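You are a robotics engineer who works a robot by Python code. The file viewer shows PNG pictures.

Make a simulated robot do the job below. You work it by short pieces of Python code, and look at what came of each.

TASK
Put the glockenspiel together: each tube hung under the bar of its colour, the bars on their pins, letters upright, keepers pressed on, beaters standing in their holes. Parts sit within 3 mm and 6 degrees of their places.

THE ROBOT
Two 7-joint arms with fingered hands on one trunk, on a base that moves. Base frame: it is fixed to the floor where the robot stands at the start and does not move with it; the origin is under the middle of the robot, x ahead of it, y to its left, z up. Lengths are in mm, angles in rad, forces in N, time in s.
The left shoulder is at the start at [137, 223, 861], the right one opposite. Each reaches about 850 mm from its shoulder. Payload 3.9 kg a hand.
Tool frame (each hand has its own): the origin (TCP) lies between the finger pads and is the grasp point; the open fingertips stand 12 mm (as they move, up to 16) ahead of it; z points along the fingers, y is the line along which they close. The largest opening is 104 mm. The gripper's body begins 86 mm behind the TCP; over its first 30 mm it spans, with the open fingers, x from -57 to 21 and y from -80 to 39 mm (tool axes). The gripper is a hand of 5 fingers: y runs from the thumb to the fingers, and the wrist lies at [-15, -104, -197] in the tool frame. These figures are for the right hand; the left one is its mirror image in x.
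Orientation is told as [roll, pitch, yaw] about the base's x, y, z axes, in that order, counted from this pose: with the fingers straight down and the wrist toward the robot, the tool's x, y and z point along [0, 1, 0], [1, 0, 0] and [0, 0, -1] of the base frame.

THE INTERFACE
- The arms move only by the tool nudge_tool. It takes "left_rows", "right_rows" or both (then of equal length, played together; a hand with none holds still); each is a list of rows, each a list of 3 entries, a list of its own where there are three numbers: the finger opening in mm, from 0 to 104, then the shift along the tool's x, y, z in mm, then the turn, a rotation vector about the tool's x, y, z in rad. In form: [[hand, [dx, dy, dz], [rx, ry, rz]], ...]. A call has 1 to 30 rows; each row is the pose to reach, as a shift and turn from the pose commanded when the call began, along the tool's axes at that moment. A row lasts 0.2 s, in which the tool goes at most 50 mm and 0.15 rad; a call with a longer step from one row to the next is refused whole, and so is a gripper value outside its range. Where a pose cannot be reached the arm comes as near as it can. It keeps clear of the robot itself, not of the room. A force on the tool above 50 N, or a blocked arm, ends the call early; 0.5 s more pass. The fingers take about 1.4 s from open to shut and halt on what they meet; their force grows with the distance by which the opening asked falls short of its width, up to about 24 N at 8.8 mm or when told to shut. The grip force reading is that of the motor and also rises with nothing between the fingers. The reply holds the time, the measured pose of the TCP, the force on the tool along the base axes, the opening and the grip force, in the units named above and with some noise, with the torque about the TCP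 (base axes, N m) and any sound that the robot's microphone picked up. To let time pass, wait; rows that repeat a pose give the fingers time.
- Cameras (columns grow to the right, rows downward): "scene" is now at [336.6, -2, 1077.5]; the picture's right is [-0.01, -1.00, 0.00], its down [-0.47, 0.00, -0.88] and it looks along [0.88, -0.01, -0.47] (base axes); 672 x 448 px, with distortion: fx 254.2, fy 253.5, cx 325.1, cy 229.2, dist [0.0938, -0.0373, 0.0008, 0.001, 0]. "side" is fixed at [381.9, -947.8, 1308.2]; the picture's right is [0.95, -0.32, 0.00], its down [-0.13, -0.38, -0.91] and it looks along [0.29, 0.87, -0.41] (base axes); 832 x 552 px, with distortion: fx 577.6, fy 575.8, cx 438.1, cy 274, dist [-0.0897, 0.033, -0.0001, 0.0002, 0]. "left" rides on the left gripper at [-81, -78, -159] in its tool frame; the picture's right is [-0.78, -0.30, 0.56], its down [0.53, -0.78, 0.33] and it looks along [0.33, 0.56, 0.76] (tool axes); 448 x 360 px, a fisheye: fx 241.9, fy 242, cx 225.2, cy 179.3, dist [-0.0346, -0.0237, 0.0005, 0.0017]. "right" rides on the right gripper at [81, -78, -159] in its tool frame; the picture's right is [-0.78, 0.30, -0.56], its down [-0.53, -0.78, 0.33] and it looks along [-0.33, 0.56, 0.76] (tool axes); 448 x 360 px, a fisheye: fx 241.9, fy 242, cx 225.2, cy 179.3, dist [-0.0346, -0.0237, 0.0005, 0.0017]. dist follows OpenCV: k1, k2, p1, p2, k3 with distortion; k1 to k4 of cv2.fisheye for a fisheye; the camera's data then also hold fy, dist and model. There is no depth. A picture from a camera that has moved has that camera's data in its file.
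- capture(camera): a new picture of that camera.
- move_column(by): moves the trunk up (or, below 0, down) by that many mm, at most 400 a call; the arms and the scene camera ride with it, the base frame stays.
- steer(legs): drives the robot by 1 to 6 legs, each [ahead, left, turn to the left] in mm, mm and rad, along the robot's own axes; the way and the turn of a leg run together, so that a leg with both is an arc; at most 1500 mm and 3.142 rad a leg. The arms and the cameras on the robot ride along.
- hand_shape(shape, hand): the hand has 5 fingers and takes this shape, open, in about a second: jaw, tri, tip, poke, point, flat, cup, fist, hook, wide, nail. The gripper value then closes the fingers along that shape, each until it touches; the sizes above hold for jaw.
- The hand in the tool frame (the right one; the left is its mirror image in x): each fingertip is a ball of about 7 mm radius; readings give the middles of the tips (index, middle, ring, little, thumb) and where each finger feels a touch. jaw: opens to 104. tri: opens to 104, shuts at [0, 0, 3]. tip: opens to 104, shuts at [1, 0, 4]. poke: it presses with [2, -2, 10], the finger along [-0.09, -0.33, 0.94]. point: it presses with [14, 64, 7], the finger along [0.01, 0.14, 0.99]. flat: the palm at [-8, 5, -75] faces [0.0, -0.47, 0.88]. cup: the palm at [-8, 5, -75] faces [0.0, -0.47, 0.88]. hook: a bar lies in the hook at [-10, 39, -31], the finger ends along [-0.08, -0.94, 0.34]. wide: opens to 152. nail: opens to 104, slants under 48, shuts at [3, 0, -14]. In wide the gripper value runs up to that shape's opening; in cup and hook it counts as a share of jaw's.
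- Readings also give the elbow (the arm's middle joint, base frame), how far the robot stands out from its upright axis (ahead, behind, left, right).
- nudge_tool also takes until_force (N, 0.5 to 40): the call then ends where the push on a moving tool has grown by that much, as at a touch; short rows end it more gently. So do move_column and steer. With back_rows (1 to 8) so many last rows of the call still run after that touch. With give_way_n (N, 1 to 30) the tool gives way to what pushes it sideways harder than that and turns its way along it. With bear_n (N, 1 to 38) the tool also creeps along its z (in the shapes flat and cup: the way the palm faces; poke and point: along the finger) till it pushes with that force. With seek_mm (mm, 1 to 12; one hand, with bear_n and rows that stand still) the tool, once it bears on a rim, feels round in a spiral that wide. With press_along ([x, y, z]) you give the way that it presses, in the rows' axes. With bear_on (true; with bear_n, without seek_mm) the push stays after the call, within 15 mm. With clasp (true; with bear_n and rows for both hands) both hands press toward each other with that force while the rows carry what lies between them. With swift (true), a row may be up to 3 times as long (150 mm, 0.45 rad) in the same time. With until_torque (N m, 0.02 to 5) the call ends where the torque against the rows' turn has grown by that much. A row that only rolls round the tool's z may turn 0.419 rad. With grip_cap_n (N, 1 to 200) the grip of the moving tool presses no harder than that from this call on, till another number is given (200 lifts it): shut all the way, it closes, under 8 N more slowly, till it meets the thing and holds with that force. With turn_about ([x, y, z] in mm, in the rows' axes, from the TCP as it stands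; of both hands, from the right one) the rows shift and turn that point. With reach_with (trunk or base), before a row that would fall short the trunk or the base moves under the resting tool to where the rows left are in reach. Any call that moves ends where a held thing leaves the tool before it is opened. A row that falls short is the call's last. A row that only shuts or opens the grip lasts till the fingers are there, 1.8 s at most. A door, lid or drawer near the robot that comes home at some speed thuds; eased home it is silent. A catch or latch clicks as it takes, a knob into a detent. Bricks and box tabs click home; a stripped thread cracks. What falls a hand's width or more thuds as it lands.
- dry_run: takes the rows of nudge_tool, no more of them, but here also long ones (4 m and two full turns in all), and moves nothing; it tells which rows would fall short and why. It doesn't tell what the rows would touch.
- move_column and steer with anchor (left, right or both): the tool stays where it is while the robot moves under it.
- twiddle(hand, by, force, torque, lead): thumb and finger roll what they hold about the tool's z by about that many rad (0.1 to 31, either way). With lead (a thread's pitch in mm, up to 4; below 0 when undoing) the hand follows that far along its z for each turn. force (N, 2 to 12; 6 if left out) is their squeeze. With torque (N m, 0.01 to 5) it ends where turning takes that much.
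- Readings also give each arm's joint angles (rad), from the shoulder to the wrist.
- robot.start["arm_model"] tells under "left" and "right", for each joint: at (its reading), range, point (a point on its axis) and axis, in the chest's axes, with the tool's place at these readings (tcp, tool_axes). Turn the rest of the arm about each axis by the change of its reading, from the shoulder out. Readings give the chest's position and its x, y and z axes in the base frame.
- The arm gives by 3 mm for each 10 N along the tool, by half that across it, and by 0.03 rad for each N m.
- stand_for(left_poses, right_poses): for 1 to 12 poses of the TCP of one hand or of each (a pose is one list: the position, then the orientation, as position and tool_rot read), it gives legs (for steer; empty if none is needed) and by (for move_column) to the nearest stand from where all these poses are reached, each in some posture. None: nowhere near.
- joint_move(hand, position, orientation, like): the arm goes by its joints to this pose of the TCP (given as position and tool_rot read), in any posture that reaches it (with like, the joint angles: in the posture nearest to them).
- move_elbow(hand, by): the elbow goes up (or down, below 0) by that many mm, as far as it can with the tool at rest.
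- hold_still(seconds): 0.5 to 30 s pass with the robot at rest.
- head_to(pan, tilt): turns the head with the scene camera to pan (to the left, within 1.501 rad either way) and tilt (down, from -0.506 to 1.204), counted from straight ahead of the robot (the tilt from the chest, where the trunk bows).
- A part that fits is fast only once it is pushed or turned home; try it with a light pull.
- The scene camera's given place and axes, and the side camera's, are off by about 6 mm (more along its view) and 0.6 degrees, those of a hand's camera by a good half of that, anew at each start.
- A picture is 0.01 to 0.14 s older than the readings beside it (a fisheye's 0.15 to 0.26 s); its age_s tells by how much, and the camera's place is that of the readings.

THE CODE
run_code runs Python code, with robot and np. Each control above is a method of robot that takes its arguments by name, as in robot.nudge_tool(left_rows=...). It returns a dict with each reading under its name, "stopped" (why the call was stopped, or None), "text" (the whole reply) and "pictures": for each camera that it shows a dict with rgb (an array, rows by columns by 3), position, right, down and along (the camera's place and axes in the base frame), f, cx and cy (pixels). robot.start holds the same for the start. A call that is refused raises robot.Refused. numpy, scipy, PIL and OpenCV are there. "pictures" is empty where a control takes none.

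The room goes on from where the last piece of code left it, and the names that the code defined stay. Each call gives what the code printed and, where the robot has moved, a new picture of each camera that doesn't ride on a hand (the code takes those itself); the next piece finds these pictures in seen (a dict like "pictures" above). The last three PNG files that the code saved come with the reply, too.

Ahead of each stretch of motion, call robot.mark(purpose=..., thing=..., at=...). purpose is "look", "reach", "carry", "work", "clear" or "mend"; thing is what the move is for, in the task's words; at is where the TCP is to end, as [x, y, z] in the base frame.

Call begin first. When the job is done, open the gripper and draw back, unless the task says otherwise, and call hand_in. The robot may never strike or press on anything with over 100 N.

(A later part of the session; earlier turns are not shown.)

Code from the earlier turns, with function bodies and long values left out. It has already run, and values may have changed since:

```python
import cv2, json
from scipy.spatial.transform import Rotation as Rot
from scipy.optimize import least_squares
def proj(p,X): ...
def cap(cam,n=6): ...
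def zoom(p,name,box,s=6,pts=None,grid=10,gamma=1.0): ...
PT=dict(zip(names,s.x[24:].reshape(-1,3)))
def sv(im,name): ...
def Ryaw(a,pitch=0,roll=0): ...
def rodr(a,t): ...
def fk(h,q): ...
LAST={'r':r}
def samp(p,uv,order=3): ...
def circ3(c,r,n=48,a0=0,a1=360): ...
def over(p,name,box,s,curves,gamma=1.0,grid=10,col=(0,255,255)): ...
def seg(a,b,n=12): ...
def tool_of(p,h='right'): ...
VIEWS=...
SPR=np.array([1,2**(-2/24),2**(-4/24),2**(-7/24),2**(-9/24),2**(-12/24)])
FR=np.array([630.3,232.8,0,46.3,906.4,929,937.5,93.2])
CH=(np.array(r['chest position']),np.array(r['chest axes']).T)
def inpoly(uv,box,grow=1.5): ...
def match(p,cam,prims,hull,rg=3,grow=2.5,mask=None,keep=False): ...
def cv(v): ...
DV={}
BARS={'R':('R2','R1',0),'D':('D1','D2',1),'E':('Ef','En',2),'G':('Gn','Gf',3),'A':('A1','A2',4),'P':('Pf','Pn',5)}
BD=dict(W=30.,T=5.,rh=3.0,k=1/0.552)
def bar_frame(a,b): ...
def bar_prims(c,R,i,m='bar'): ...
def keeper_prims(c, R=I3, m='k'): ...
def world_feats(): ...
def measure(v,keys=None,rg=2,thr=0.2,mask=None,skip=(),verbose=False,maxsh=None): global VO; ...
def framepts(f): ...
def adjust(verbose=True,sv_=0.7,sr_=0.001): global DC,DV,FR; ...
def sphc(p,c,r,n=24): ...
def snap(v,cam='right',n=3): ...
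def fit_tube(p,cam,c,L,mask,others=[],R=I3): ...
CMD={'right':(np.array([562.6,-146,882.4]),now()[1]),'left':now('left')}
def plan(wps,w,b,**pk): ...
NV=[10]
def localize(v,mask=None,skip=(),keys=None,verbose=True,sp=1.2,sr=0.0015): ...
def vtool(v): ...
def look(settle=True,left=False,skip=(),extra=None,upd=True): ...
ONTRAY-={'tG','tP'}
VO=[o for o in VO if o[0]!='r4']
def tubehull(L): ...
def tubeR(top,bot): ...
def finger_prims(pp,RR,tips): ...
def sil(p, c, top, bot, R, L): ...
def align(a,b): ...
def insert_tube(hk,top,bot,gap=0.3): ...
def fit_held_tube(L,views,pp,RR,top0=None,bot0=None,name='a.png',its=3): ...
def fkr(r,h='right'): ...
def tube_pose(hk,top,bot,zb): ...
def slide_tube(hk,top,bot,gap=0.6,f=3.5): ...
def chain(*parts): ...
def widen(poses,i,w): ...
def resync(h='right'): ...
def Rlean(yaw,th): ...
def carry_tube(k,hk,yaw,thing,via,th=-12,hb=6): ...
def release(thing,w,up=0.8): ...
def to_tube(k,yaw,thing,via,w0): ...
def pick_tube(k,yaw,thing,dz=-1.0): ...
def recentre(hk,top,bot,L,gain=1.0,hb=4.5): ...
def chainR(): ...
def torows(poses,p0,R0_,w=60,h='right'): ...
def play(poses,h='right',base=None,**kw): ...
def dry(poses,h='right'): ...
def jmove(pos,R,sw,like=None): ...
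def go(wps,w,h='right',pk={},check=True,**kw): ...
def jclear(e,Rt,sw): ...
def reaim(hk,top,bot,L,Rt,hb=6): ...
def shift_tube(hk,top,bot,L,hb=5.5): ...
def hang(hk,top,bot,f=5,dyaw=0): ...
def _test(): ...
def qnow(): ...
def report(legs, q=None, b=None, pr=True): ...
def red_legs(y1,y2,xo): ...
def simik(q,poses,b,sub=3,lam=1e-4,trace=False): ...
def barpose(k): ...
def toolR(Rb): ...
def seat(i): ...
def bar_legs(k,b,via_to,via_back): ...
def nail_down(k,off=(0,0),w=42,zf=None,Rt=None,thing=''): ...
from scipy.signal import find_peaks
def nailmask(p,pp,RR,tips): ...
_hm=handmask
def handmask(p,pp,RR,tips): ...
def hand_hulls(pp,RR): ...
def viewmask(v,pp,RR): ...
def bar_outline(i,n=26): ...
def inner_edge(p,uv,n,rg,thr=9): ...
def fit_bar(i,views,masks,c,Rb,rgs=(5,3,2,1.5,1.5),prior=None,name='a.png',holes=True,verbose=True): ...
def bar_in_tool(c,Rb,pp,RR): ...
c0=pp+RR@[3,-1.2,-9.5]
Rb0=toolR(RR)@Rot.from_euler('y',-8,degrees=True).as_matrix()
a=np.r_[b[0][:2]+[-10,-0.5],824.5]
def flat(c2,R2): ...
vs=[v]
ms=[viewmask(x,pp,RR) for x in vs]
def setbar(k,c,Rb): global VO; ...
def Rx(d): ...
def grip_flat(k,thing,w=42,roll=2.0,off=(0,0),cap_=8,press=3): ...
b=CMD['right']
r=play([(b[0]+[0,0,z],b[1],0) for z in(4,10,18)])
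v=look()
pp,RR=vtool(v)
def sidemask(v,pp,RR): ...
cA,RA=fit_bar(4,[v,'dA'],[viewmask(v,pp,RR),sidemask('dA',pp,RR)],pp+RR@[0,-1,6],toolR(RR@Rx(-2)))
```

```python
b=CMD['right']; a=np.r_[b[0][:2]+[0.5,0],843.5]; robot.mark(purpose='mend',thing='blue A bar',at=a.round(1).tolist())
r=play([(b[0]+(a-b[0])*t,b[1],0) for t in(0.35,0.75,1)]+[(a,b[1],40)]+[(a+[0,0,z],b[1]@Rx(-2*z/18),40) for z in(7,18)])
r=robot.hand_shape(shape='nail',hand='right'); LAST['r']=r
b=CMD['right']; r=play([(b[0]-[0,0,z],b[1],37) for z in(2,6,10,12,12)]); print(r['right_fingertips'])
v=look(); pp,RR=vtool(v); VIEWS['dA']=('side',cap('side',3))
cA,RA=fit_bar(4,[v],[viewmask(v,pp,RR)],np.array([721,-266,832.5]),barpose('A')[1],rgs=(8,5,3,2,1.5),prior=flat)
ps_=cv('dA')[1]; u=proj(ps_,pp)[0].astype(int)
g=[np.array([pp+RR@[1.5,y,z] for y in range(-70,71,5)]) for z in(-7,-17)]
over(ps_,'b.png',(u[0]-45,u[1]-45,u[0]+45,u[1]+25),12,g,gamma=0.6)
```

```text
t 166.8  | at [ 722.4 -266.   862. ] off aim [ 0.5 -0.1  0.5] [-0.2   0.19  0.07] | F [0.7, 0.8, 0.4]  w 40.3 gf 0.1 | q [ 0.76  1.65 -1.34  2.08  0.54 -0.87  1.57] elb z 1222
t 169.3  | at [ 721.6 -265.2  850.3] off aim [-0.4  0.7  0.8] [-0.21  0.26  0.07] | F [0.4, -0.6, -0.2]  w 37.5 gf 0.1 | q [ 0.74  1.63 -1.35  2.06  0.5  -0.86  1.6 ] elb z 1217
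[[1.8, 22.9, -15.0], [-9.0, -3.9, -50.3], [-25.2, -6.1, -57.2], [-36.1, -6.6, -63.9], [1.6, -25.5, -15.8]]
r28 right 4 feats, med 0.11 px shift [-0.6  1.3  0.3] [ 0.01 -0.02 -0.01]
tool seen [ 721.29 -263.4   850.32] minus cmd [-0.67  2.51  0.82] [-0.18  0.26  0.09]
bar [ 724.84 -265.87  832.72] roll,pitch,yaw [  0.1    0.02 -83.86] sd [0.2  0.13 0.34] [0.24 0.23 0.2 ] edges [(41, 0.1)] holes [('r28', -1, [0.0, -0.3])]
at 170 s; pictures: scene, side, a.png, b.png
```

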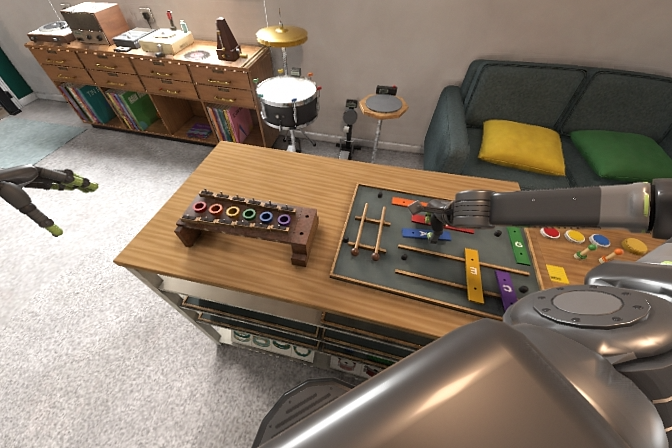

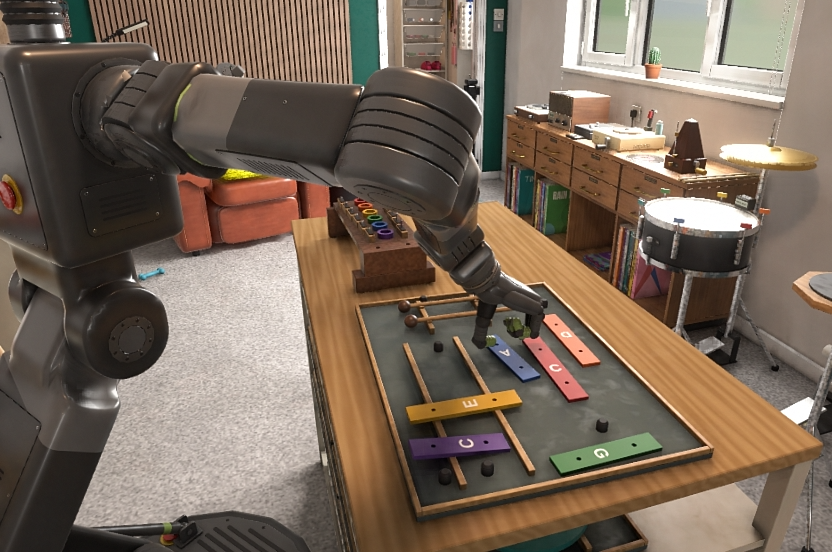

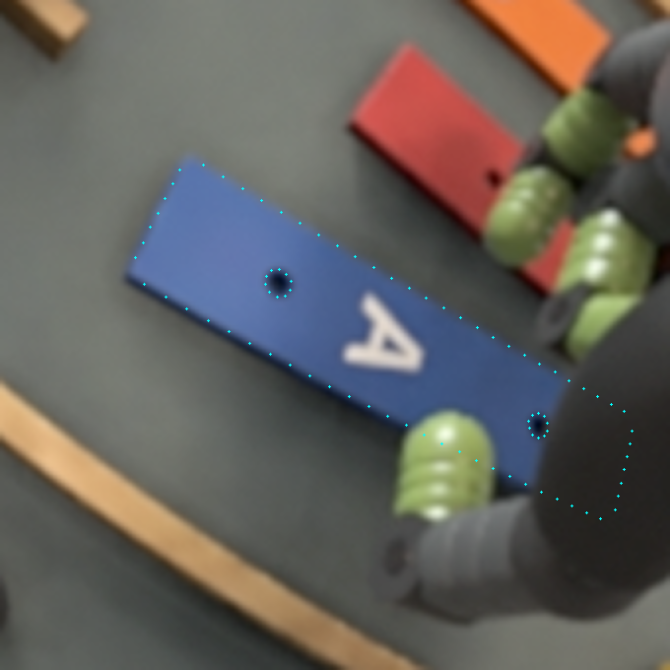

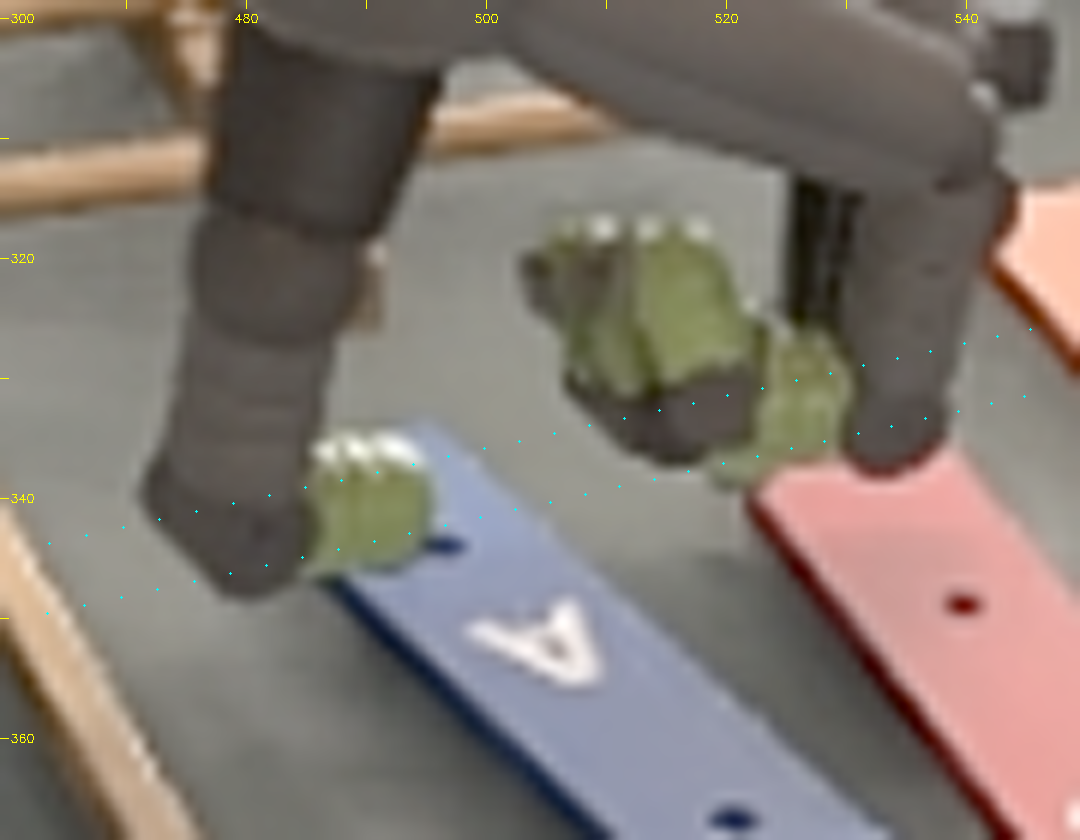

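```python
setbar('A',cA-[0,0,0.15],RA)
def nail_down(k,thing,off=(0,0),w=37,press=3,n=4,hov=3.0,Rt=None):
    c,Rb=barpose(k); Rt=toolR(Rb) if Rt is None else Rt; b=CMD['right']
    a=c-Rb[:,2]*(BD['T']-hov)-Rt@[1.0+off[0],-0.6+off[1],-7.0]; H=(b[0]-a)@Rb[:,2]
    robot.mark(purpose='reach',thing=thing,at=(a-[0,0,hov]).round(1).tolist())
    play([(a+Rb[:,2]*H*t,Rt,w) for t in(0.6,0.22,0.05,0)])
    r=play([(a,Rt,w)]*n,bear_n=press); print(r['right_fingertips'],r['right_moment']); return r
r=nail_down('A','blue A bar')
p=snap('tmp'); zoom(p,'a.png',(130,130,310,300),5,gamma=0.7)
```

```text
t 170.8  | at [ 724.4 -269.8  823.9] off aim [-1.2 -3.   0.4] [0.01 0.07 0.06] | F [1.1, -0.1, 0.3]  w 37.4 gf 0.0 | q [ 0.7   1.6  -1.38  2.    0.42 -0.78  1.62] elb z 1205
t 171.8  | at [ 724.7 -269.9  821.5] off aim [-0.8 -3.1 -2.1] [ 0.04 -0.2   0.12] | F [-0.8, -0.6, 4.1] [-0.45, 0.02, 0.95] w 37.4 gf 0.1 | q [ 0.7   1.59 -1.39  1.99  0.4  -0.78  1.64] elb z 1204
    ['right_touch: [[-0.1, 39.7, -12.2], -, -, -, -]']
[[1.3, 25.9, -13.7], [-9.1, -4.5, -47.3], [-25.3, -6.9, -55.6], [-36.4, -8.4, -62.6], [1.4, -27.2, -15.0]] [0.0, -0.14, 0.01]
at 172 s; pictures: scene, side, a.png
```

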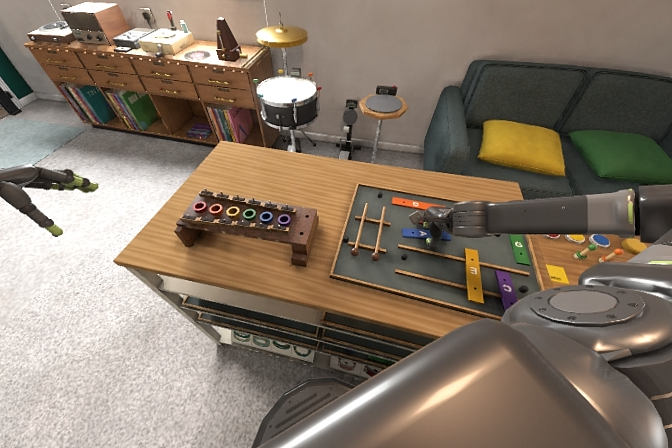

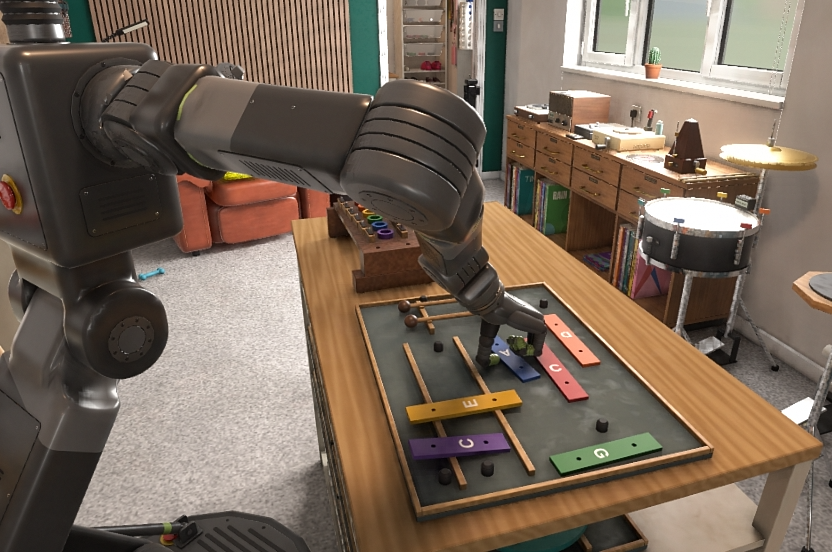

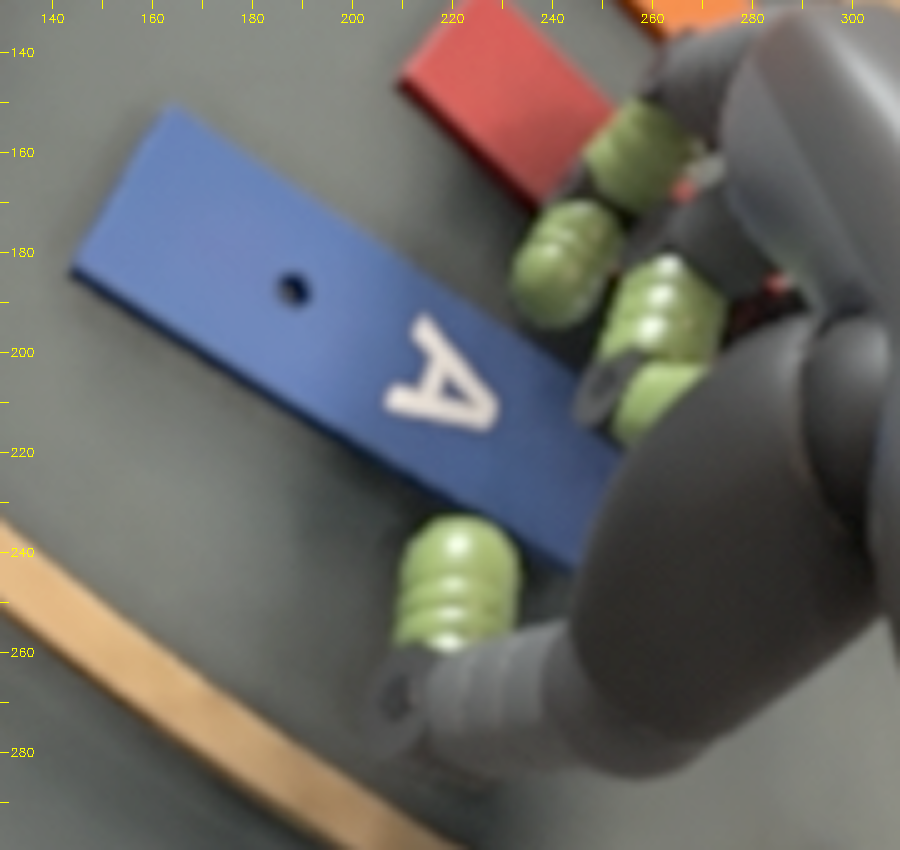

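```python
pp,RR=tool_of(VIEWS['tmp'][1]); DV['tmp']=np.zeros(6)
c_,R_=fit_bar(4,['tmp'],[viewmask('tmp',pp,RR)],*barpose('A'),prior=flat,name=None); tl=RR.T@(c_-pp); print(tl)
b=CMD['right']; a=b[0]+b[1]@[tl[0]-1.0,tl[1]+0.6-0.8,0]; print(a-b[0])
r=play([(b[0]+[0,0,1.5],b[1],37),(a+[0,0,1.5],b[1],37)])
r=play([(a+[0,0,0.8],b[1],37)]*4,bear_n=3); print(r['right_fingertips'])
b=CMD['right']; r=play([(b[0],b[1],0)]*3,bear_n=4,grip_cap_n=8); print(r['right_fingertips'])
b=CMD['right']; robot.mark(purpose='carry',thing='blue A bar',at=(seat(4)[0]).round(1).tolist())
r=play([(b[0]+[0,0,z],b[1],0) for z in(4,11,19)]); print(r['right_fingertips'])
v=look(); print(LAST['r']['right_mean force'],[l for l in LAST['r']['text'].split('\n') if 'touch' in l]); pp,RR=vtool(v); VIEWS['dA']=('side',cap('side',3))
def sidemask(v,pp,RR):
    M=np.zeros((552,832),bool)
    for hull in hand_hulls(pp,RR)[:3]: M|=inpoly(proj(cv(v)[1],hull),np.array([0,0,832,552]),0.5)
    return M
cA,RA=fit_bar(4,[v,'dA'],[viewmask(v,pp,RR),sidemask('dA',pp,RR)],pp+RR@[1,-1,-11.5],toolR(RR)); print(bar_in_tool(cA,RA,pp,RR))
```

```text
bar [ 723.7  -266.76  832.57] roll,pitch,yaw [  0.07   0.02 -83.76] sd [0.2  0.12 0.28] [0.22 0.22 0.22] edges [(37, 0.1)] holes [('tmp', -1, [0.3, -0.1])]
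[  2.48  -0.62 -11.94]
[-0.97  1.39 -0.  ]
t 172.5  | at [ 723.6 -269.   821.5] off aim [-0.1 -0.5 -1.5] [-0.09 -0.01 -0.12] | F [0.0, 0.1, 2.1]  w 36.9 gf 0.0 | q [ 0.7   1.59 -1.39  2.    0.4  -0.78  1.64] elb z 1203
    ['right_touch: [[-0.8, 41.0, -12.1], -, -, -, -]']
t 173.5  | at [ 723.5 -268.7  821.3] off aim [-0.2 -0.2 -1. ] [-0.01  0.02 -0.07] | F [0.4, -1.1, 3.5] [0.41, -0.84, 3.73] w 36.8 gf 0.1 | q [ 0.7   1.59 -1.39  2.    0.4  -0.78  1.64] elb z 1203
    ['right_touch: [[0.1, 40.3, -11.8], -, -, -, -]']
[[0.7, 25.6, -14.7], [-9.1, -4.5, -47.3], [-25.3, -6.9, -55.6], [-36.4, -8.4, -62.6], [1.4, -27.2, -15.0]]
t 175.6  | at [ 722.9 -267.7  820. ] off aim [-0.6  1.  -1.3] [-0.11  0.2   0.16] | F [-1.0, -0.5, 2.6] [-0.93, -0.73, 4.55] w 25.2 gf 7.5 | q [ 0.7   1.59 -1.39  2.    0.41 -0.78  1.64] elb z 1203
    ['right_touch: [[-0.3, 14.6, -10.3], -, -, -, [-0.7, -17.0, -9.2]]']
[[1.9, 19.2, -14.6], [-9.3, -3.4, -57.4], [-24.2, -5.3, -65.1], [-36.8, -5.6, -69.8], [2.2, -21.3, -14.5]]
t 176.7  | at [ 722.4 -268.5  837.7] off aim [-0.5 -0.9 -1.3] [ 0.06  0.06 -0.12] | F [0.1, 0.1, 0.6]  w 24.3 gf 8.2 | q [ 0.71  1.62 -1.36  2.03  0.46 -0.8   1.6 ] elb z 1214
    ['right_touch: [[0.0, 14.5, -9.5], -, -, -, [-1.4, -14.7, -7.8]]']
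[[1.9, 19.2, -14.6], [-9.3, -3.0, -58.0], [-24.8, -5.7, -65.6], [-36.8, -5.6, -69.8], [2.2, -21.3, -14.5]]
r29 right 4 feats, med 0.05 px shift [0.6 0.  0.5] [-0.    0.03  0.11]
tool seen [ 722.75 -267.84  837.43] minus cmd [-0.18 -0.18 -1.54] [ 0.1   0.03 -0.22]
[0.4, -0.19, -0.97] ['right_touch: [[-0.3, 15.0, -8.4], -, -, -, [-1.2, -15.1, -8.0]]']
bar [ 723.42 -267.17  847.26] roll,pitch,yaw [  0.85  -3.19 -80.57] sd [0.53 0.22 0.81] [1.01 0.88 0.49] edges [(29, 0.38), (25, 0.48)] holes [('r29', -1, [0.3, -0.0])]
(array([ 0.6 ,  0.74, -9.83]), array([ 0.88, -3.24,  3.3 ]))
at 177 s; pictures: scene, side, a.png
```

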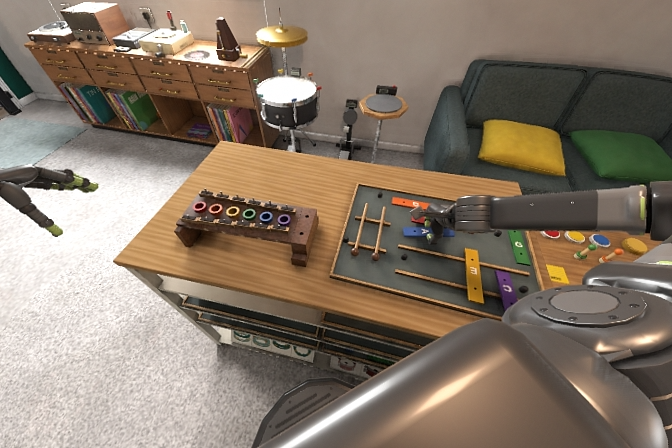

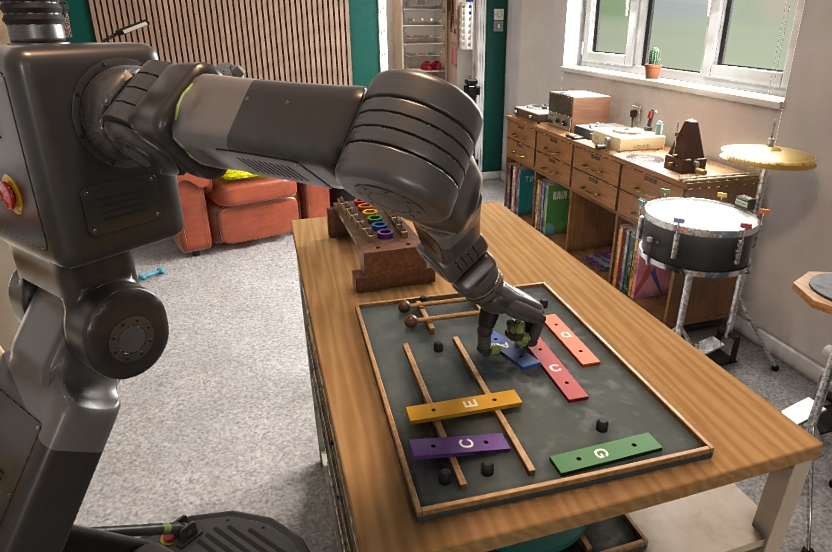

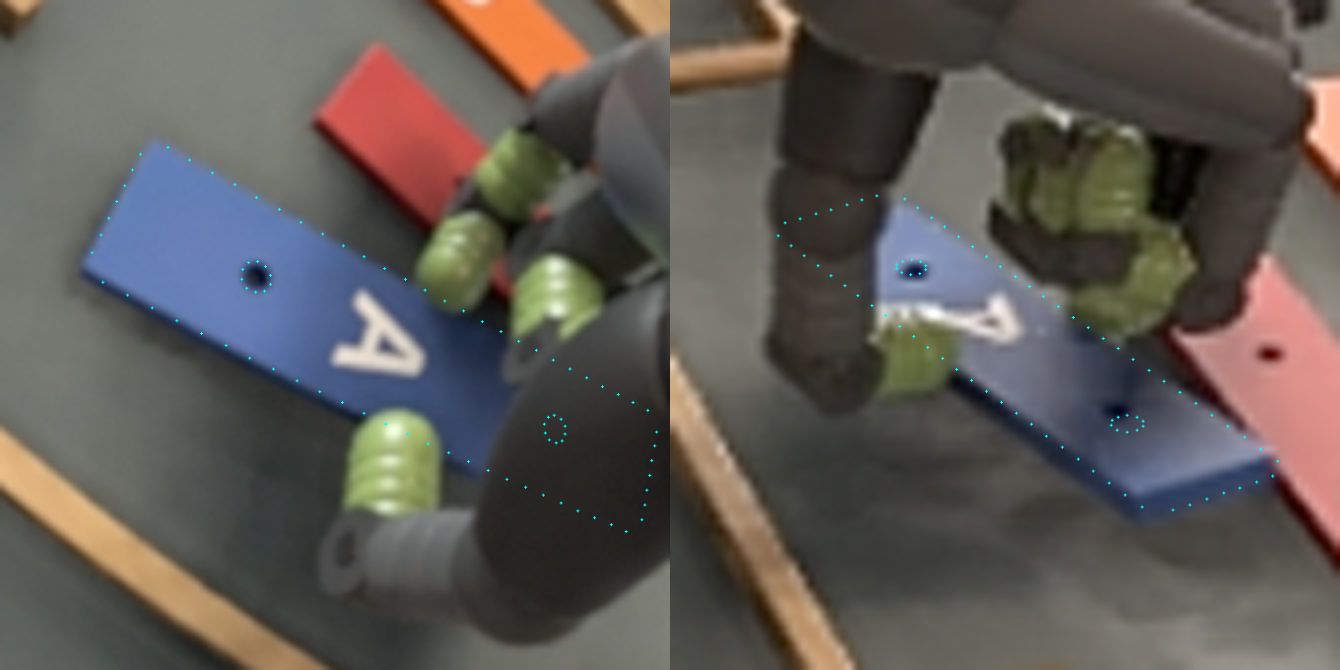

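```python
v=look(); print(LAST['r']['right_mean force'],[l for l in LAST['r']['text'].split('\n') if 'touch' in l],LAST['r']['right_fingertips']); pp,RR=vtool(v); VIEWS['dA']=('side',cap('side',3))
for p0_ in(-3,-8,-12):
    cA,RA=fit_bar(4,[v,'dA'],[viewmask(v,pp,RR),sidemask('dA',pp,RR)],pp+RR@[1,-0.5,-10],toolR(RR)@Rot.from_euler('y',p0_,degrees=True).as_matrix()); print(bar_in_tool(cA,RA,pp,RR))
```

```text
r30 right 4 feats, med 0.14 px shift [ 1.3 -0.7 -0.4] [0.06 0.   0.03]
tool seen [ 723.72 -268.35  836.63] minus cmd [ 0.98 -0.5  -0.8 ] [-0.01 -0.01  0.11]
[-0.2, 0.06, -0.72] ['right_touch: [[-0.2, 14.5, -8.9], -, -, -, [-1.1, -15.0, -8.2]]'] [[1.9, 19.2, -14.6], [-9.3, -3.0, -58.0], [-24.8, -5.7, -65.6], [-36.8, -5.6, -69.8], [2.2, -21.3, -14.5]]
bar [ 724.19 -267.79  846.56] roll,pitch,yaw [  1.55  -4.37 -81.27] sd [0.48 0.18 0.76] [0.94 0.79 0.44] edges [(30, 0.27), (24, 0.39)] holes [('r30', -1, [0.2, -0.1])]
(array([ 0.51,  0.51, -9.93]), array([ 1.57, -4.42,  2.48]))
bar [ 722.79 -267.81  848.14] roll,pitch,yaw [  1.61  -7.06 -83.5 ] sd [0.3  0.11 0.49] [0.62 0.5  0.26] edges [(29, 0.1), (24, 0.08)] holes [('r30', -1, [0.2, -0.1]), ('dA', 1, [-0.1, 0.2])]
(array([  0.64,  -0.88, -11.51]), array([ 1.63, -7.1 ,  0.25]))
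bar [ 722.8  -267.81  848.1 ] roll,pitch,yaw [  1.62  -7.07 -83.52] sd [0.32 0.11 0.49] [0.62 0.5  0.26] edges [(29, 0.1), (24, 0.1)] holes [('r30', -1, [0.2, -0.1]), ('dA', 1, [-1.4, 0.1])]
(array([  0.64,  -0.87, -11.47]), array([ 1.64, -7.12,  0.24]))
at 178 s; pictures: scene, side, a.png
```

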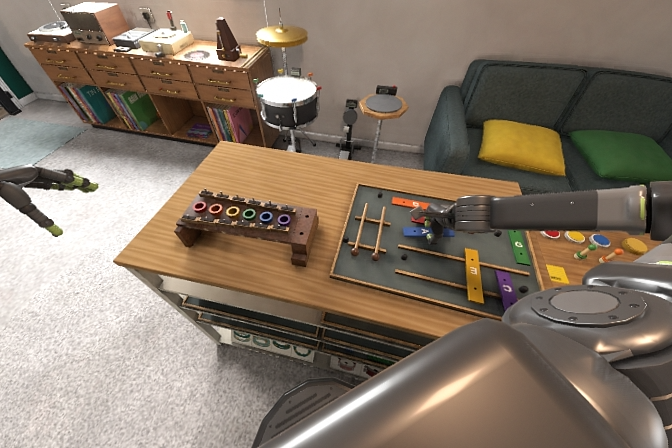

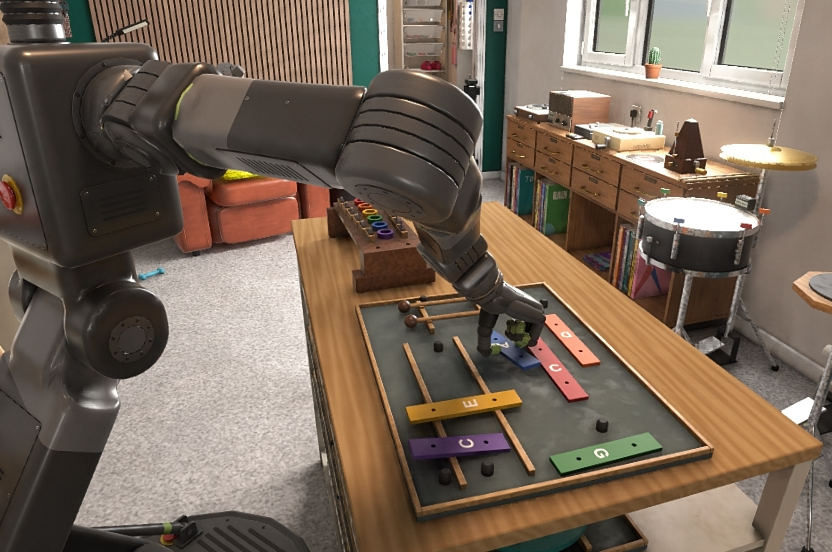

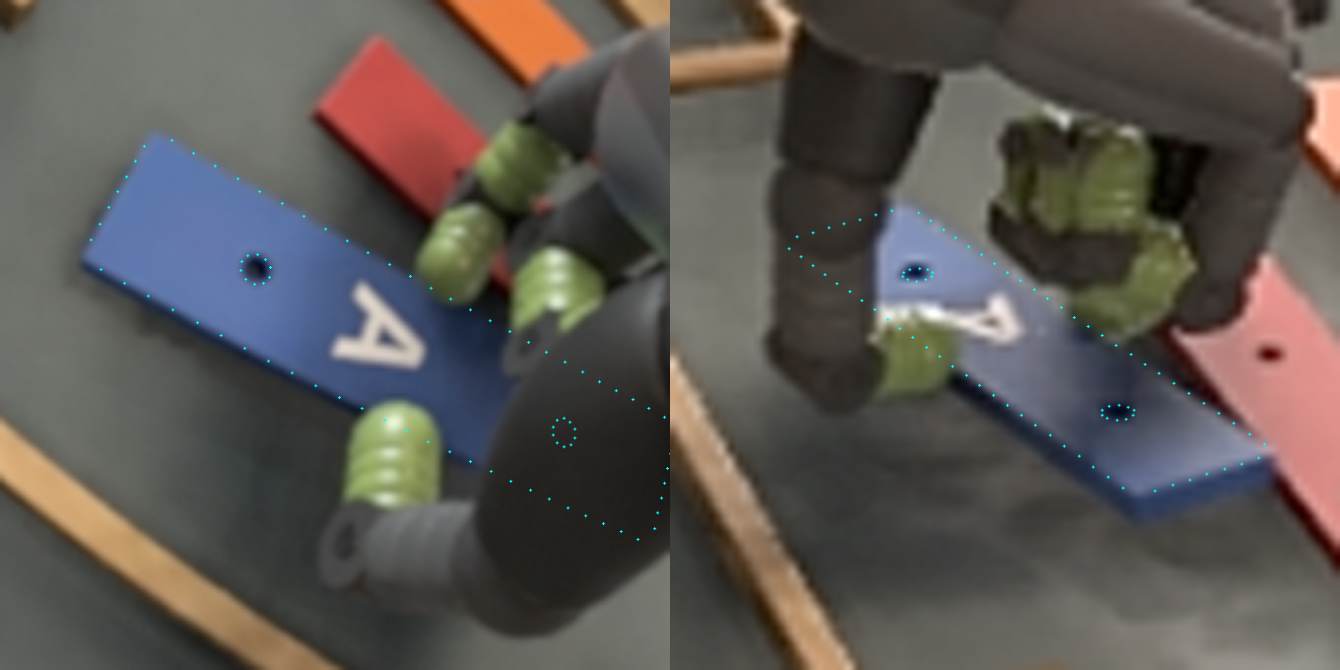

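```python
HELD=(RR.T@(cA-pp),RR.T@RA)
ps_=cv('dA')[1]; u=proj(ps_,pp)[0].astype(int)
g=[np.array([pp+RR@[-38,y,z] for y in range(-20,61,5)]) for z in(-25,-35,-45)]
pins=[np.array([cA+RA@[36.2,y,z] for z in np.linspace(0,12.5,6)]) for y in(0,47)]
im=over(ps_,None,(u[0]-35,u[1]-45,u[0]+45,u[1]+25),12,g,gamma=0.6)
for X in pins:
    for x,y in (proj(ps_,X)-[u[0]-35,u[1]-45]+.5)*12: cv2.circle(im,(int(x),int(y)),3,(255,0,0),-1)
sv(im,'a.png'); print([RR.T@(X[-1]-pp) for X in pins])
```

```text
[array([-33.74,  -1.08, -28.35]), array([-33.38,  45.9 , -29.69])]
at 178 s; pictures: a.png
```

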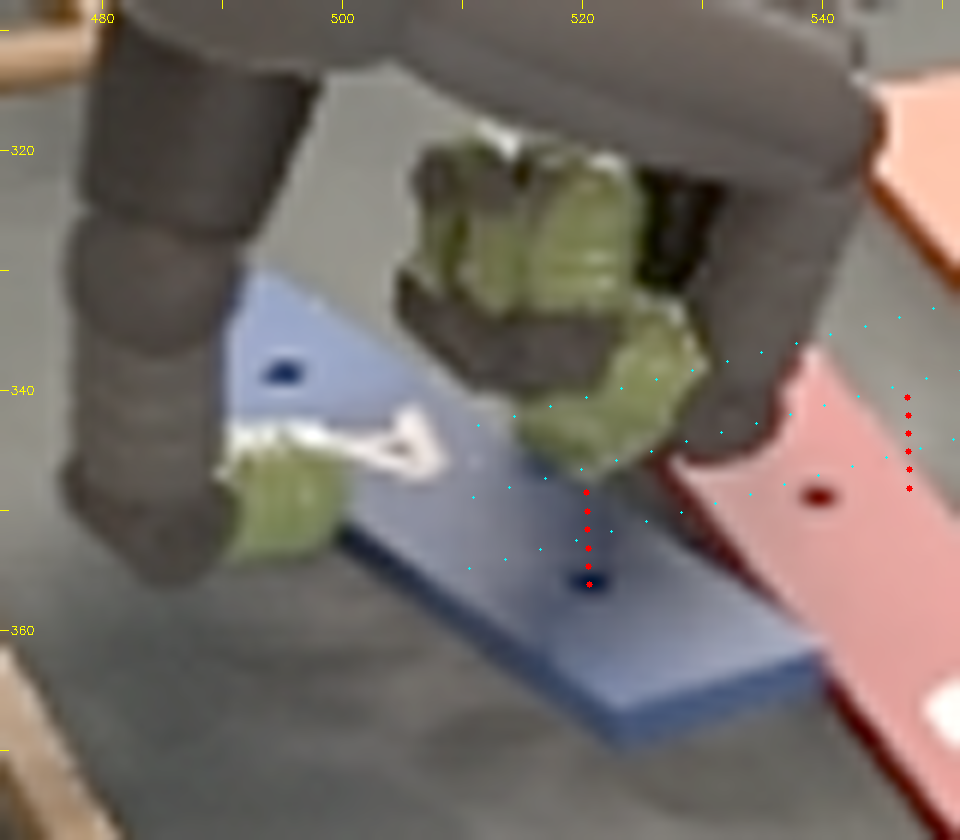

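```python
def holdpose(c,Rb): R_=Rb@HELD[1].T; return c-R_@HELD[0],R_
def barhull(i):
    def f(pp,RR):
        c=pp+RR@HELD[0];Rb=RR@HELD[1];Lh=FR[7]*SPR[i]*BD['k']/2
        return [np.array([c+Rb@[x,y,z] for x in(-Lh-2,Lh+2) for y in(-17,17) for z in(1,-6)])]
    return f
def see_bar(i,settle=True,starts=(0,),name='a.png'):
    global HELD
    v=look(settle=settle,left=True,extra=barhull(i)); pp,RR=vtool(v); vs=[v,LAST['vl']]; ms=[viewmask(x,pp,RR) for x in vs]
    h0=HELD; pri=lambda c2,R2:(RR.T@(c2-pp)-h0[0])/[2,1.5,1.0]
    c,Rb=fit_bar(i,vs,ms,pp+RR@HELD[0],RR@HELD[1],rgs=(3,2,1.5,1.5),prior=pri,name=name)
    HELD=(RR.T@(c-pp),RR.T@Rb); print('in hand',bar_in_tool(c,Rb,pp,RR)); s=FR[7]*SPR[i]/2
    for sg,k in((-1,'n'),(1,'f')): print(k,'hole minus pad',(c+Rb@[sg*s,0,-BD['T']]-PT[k+str(i+1)]).round(2),end='  ')
    print(); return c,Rb
def carry_bar(k,via,hov=23,step=36):
    i=BARS[k][2]; s,Rs=seat(i); b=CMD['right']; a,Rt=holdpose(s+[0,0,hov],Rs); tilt=toolR(Rs).T@Rt
    wps=[(b[0]+[0,0,40],b[1])]+[(np.array(x[:3],float),Ryaw(x[3])@tilt) for x in via]+[(a+[0,-25,28],Rt),(a+[0,0,18],Rt),(a,Rt)]
    q,_,o=report([(k,wps)]); ps=plan(wps,0,b,blend=30,step=step); 
    if len(ps)>30: ps=plan(wps,0,b,blend=30,n=30,step=step)
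    d=dry(ps); assert d.startswith('every'),d
    robot.mark(purpose='carry',thing=THING[k],at=holdpose(s,Rs)[0].round(1).tolist()); return play(ps)
THING={'A':'blue A bar','P':'purple C bar','G':'green G bar','E':'yellow E bar','D':'orange D bar','R':'red C bar'}
r=carry_bar('A',[(715,-150,940,25),(660,30,975,70)])
c,Rb=see_bar(4)
```

```text
A        rows 17 err 0.1 margin 0.42 (j4) maxstep 0.14 elbow z 1108..1228 end 1108 q [ 1.17  0.58 -1.18  1.43  1.42 -1.07 -0.15]
t 182.5  | at [629.4 166.7 936.6] off aim [-0.8 -1.8  2.4] [ 0.15  0.05 -0.28] | F [-0.4, 0.4, -0.8]  w 24.0 gf 8.3 | q [ 1.16  0.6  -1.15  1.48  1.4  -1.09 -0.12] elb z 1106
    ['right_touch: [[0.2, 13.5, -8.6], -, -, -, [0.1, -16.2, -8.3]]']
r31 right 10 feats, med 0.20 px shift [-0.2 -0.1  0.8] [-0.01  0.11  0.04]
tool seen [629.23 166.52 936.49] minus cmd [-0.88 -2.06  2.31] [ 0.18 -0.01 -0.35]
l31 left 14 feats, med 0.12 px shift [-0.1  0.8  1. ] [0.05 0.01 0.01]
bar [629.8  165.94 947.55] roll,pitch,yaw [-0.11 -2.86 -1.91] sd [0.11 0.3  0.54] [0.69 0.69 0.41] edges [(29, 0.12), (21, 0.12)] holes [('r31', -1, [0.1, -0.2]), ('l31', -1, [-0.3, -0.2])]
in hand (array([  0.8 ,  -0.86, -11.03]), array([ 1.6 , -9.92, -1.81]))
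n hole minus pad [-0.78 -0.67 23.08]  f hole minus pad [-0.91 -3.57 26.7 ]
at 183 s; pictures: scene, side, a.png
```

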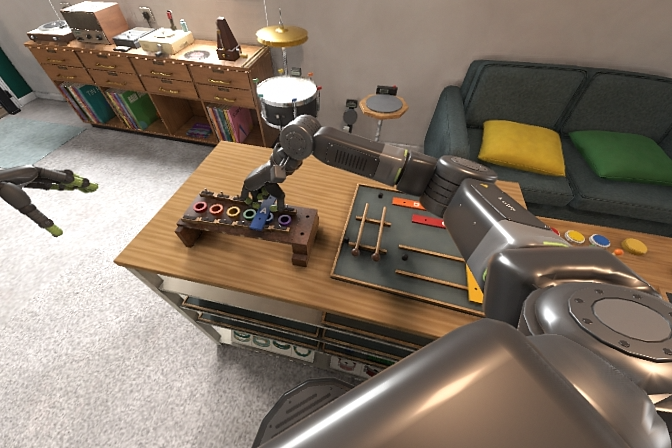

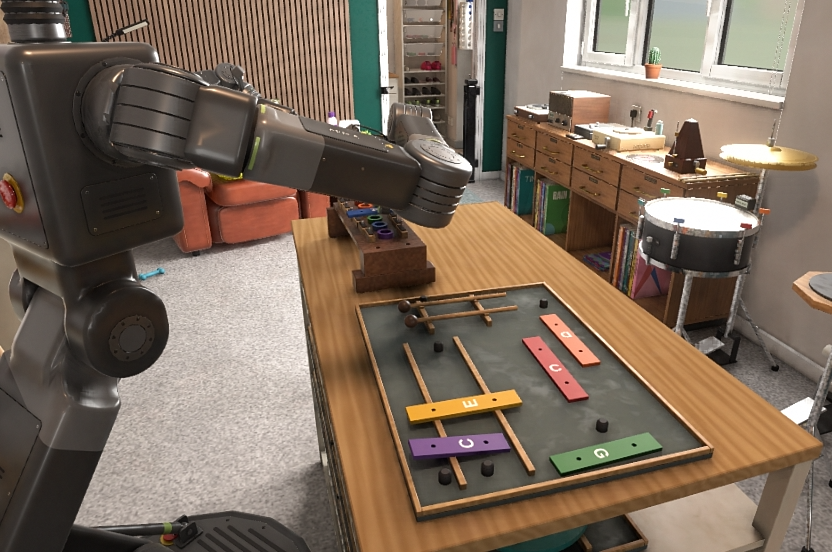

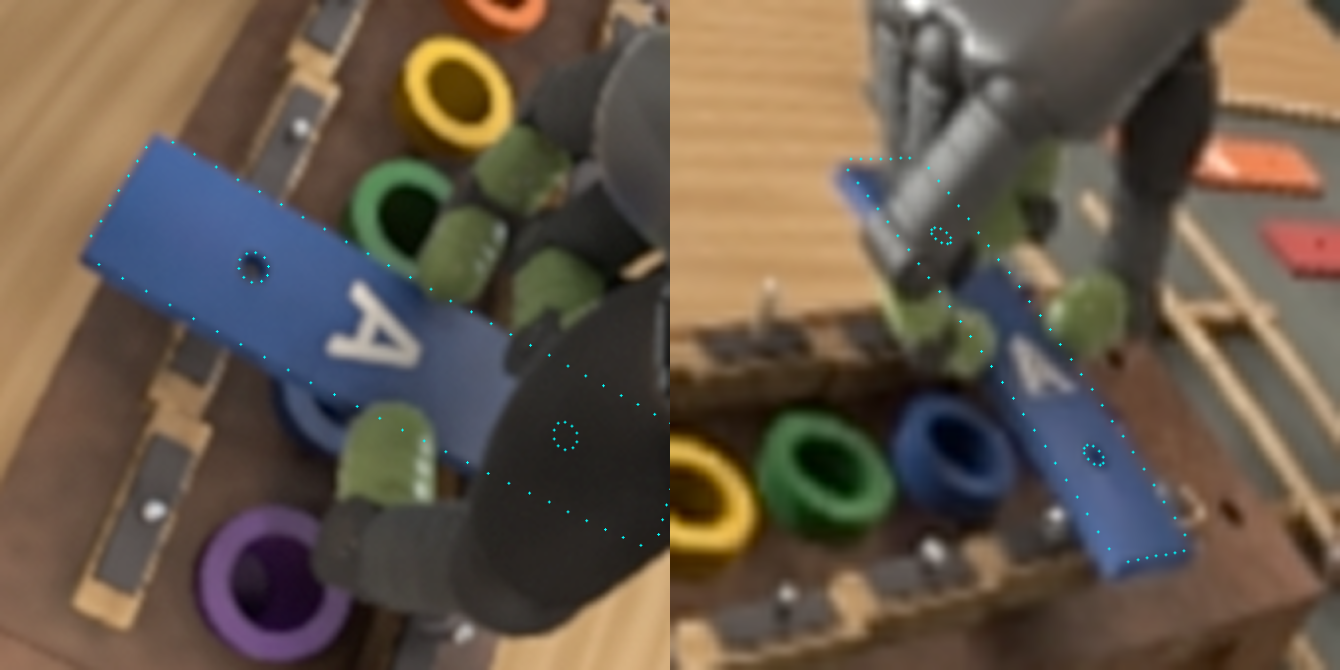

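```python
pp,RR=CMD['right']; H0=(np.array([0.64,-0.87,-11.5]),toolR(np.eye(3)).T@Rot.from_euler('xyz',[1.63,-7.1,0.25],degrees=True).as_matrix())
def barwire(c,Rb,i):
    Lh=FR[7]*SPR[i]*BD['k']/2; s=FR[7]*SPR[i]/2; K=[(Lh,15),(Lh,-15),(-Lh,-15),(-Lh,15)]; o=[]
    for z in(0,-5):
        for j in range(4): o.append(c+seg(K[j]+(z,),K[(j+1)%4]+(z,),18 if j%2 else 6)@Rb.T)
    return o+[c+circ3([sg*s,0,0],3,8)@Rb.T for sg in(-1,1)]
NV[0]+=1; vsn='s%d'%NV[0]; vdn='d%d'%NV[0]; snap(vsn,'scene',5); snap(vdn,'side',5)
for x in(vsn,vdn): localize(x,viewmask(x,pp,RR)|inpoly(proj(cv(x)[1],barhull(4)(pp,RR)[0]),np.array([0,0,*cv(x)[1]['rgb'].shape[1::-1]]),2))
rows_=[]
for Hh in(H0,HELD):
    cc,RRb=pp+RR@Hh[0],RR@Hh[1]; o=[]
    for x,hw in((LAST['vl'],38),(vsn,20),(vdn,24)):
        p=cv(x)[1]; u=proj(p,cc)[0].astype(int); o.append(cv2.resize(over(p,None,(u[0]-hw,u[1]-hw,u[0]+hw,u[1]+hw),450//hw//2+1,barwire(cc,RRb,4),gamma=0.8,grid=0),(450,450),interpolation=cv2.INTER_AREA))
    rows_.append(np.hstack(o))
sv(np.vstack(rows_),'a.png')
```

```text
s32 scene 11 feats, med 0.09 px shift [ 0.3  0.1 -0.2] [0.01 0.02 0.02]
d32 side 18 feats, med 0.10 px shift [-0.3  0.3  0.1] [-0.03  0.03 -0.01]
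at 183 s; pictures: a.png
```

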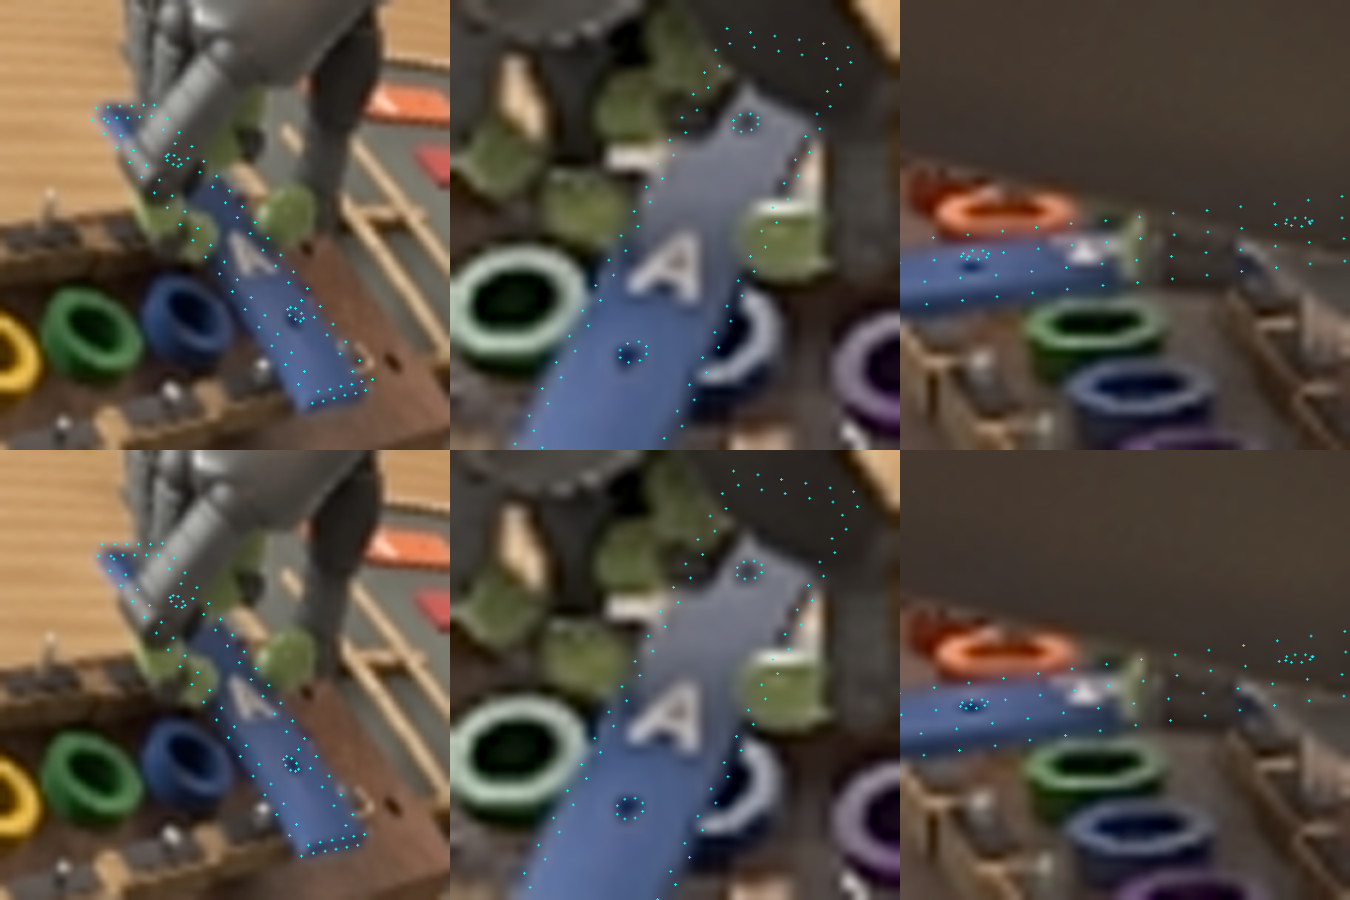

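```python
import inspect
def narrowmask(v,pp,RR,nh=3):
    cam,p=cv(v); H,W=p['rgb'].shape[:2]; M=np.zeros((H,W),bool)
    for hull in hand_hulls(pp,RR)[:nh]: M|=inpoly(np.clip(proj(p,hull),-3000,3000),np.array([0,0,W,H]),0.5)
    return M
pp,RR=vtool('r31'); vs4=['r31','l31','s32','d32']
ms4=[viewmask('r31',pp,RR),viewmask('l31',pp,RR),narrowmask('s32',pp,RR),narrowmask('d32',pp,RR)]
cA=pp+RR@HELD[0];RA=RR@HELD[1]
for dp,dy in((0,0),(-3,1.5)):
    c2,R2=fit_bar(4,vs4,ms4,cA,RA@Rot.from_euler('yz',[dp,dy],degrees=True).as_matrix(),rgs=(3,2,1.5,1.5),name='a.png' if dp==0 else 'b.png')
    s=FR[7]*SPR[4]/2
    for sg,k in((-1,'n'),(1,'f')): print(k,(c2+R2@[sg*s,0,-5]-PT[k+'5']).round(2))
    print(bar_in_tool(c2,R2,pp,RR))
p=cv('s32')[1]; u=proj(p,cA)[0].astype(int); zoom(p,'c.png',(u[0]-45,u[1]-45,u[0]+45,u[1]+45),9)
```

```text
bar [629.86 166.19 947.04] roll,pitch,yaw [ 0.19 -2.53 -1.7 ] sd [0.09 0.25 0.22] [0.55 0.28 0.34] edges [(29, 0.11), (22, 0.1), (27, 0.2), (43, 0.31)] holes [('r31', -1, [0.1, -0.2]), ('l31', -1, [-0.4, -0.1]), ('s32', -1, [0.2, 0.0]), ('d32', 1, [-1.5, 0.1])]
n [-0.77 -0.53 22.78]
f [-0.87 -3.16 25.97]
(array([  0.68,  -0.6 , -10.53]), array([ 1.88, -9.59, -1.59]))
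bar [629.87 166.17 947.07] roll,pitch,yaw [ 0.2  -2.56 -1.72] sd [0.09 0.25 0.22] [0.55 0.28 0.34] edges [(29, 0.09), (22, 0.1), (27, 0.2), (43, 0.31)] holes [('r31', -1, [0.1, -0.2]), ('l31', -1, [-0.4, -0.1]), ('s32', -1, [0.2, 0.0]), ('d32', 1, [-1.5, 0.1])]
n [-0.75 -0.53 22.79]
f [-0.85 -3.19 26.02]
(array([  0.67,  -0.62, -10.56]), array([ 1.88, -9.62, -1.61]))
at 183 s; pictures: a.png, b.png, c.png
```

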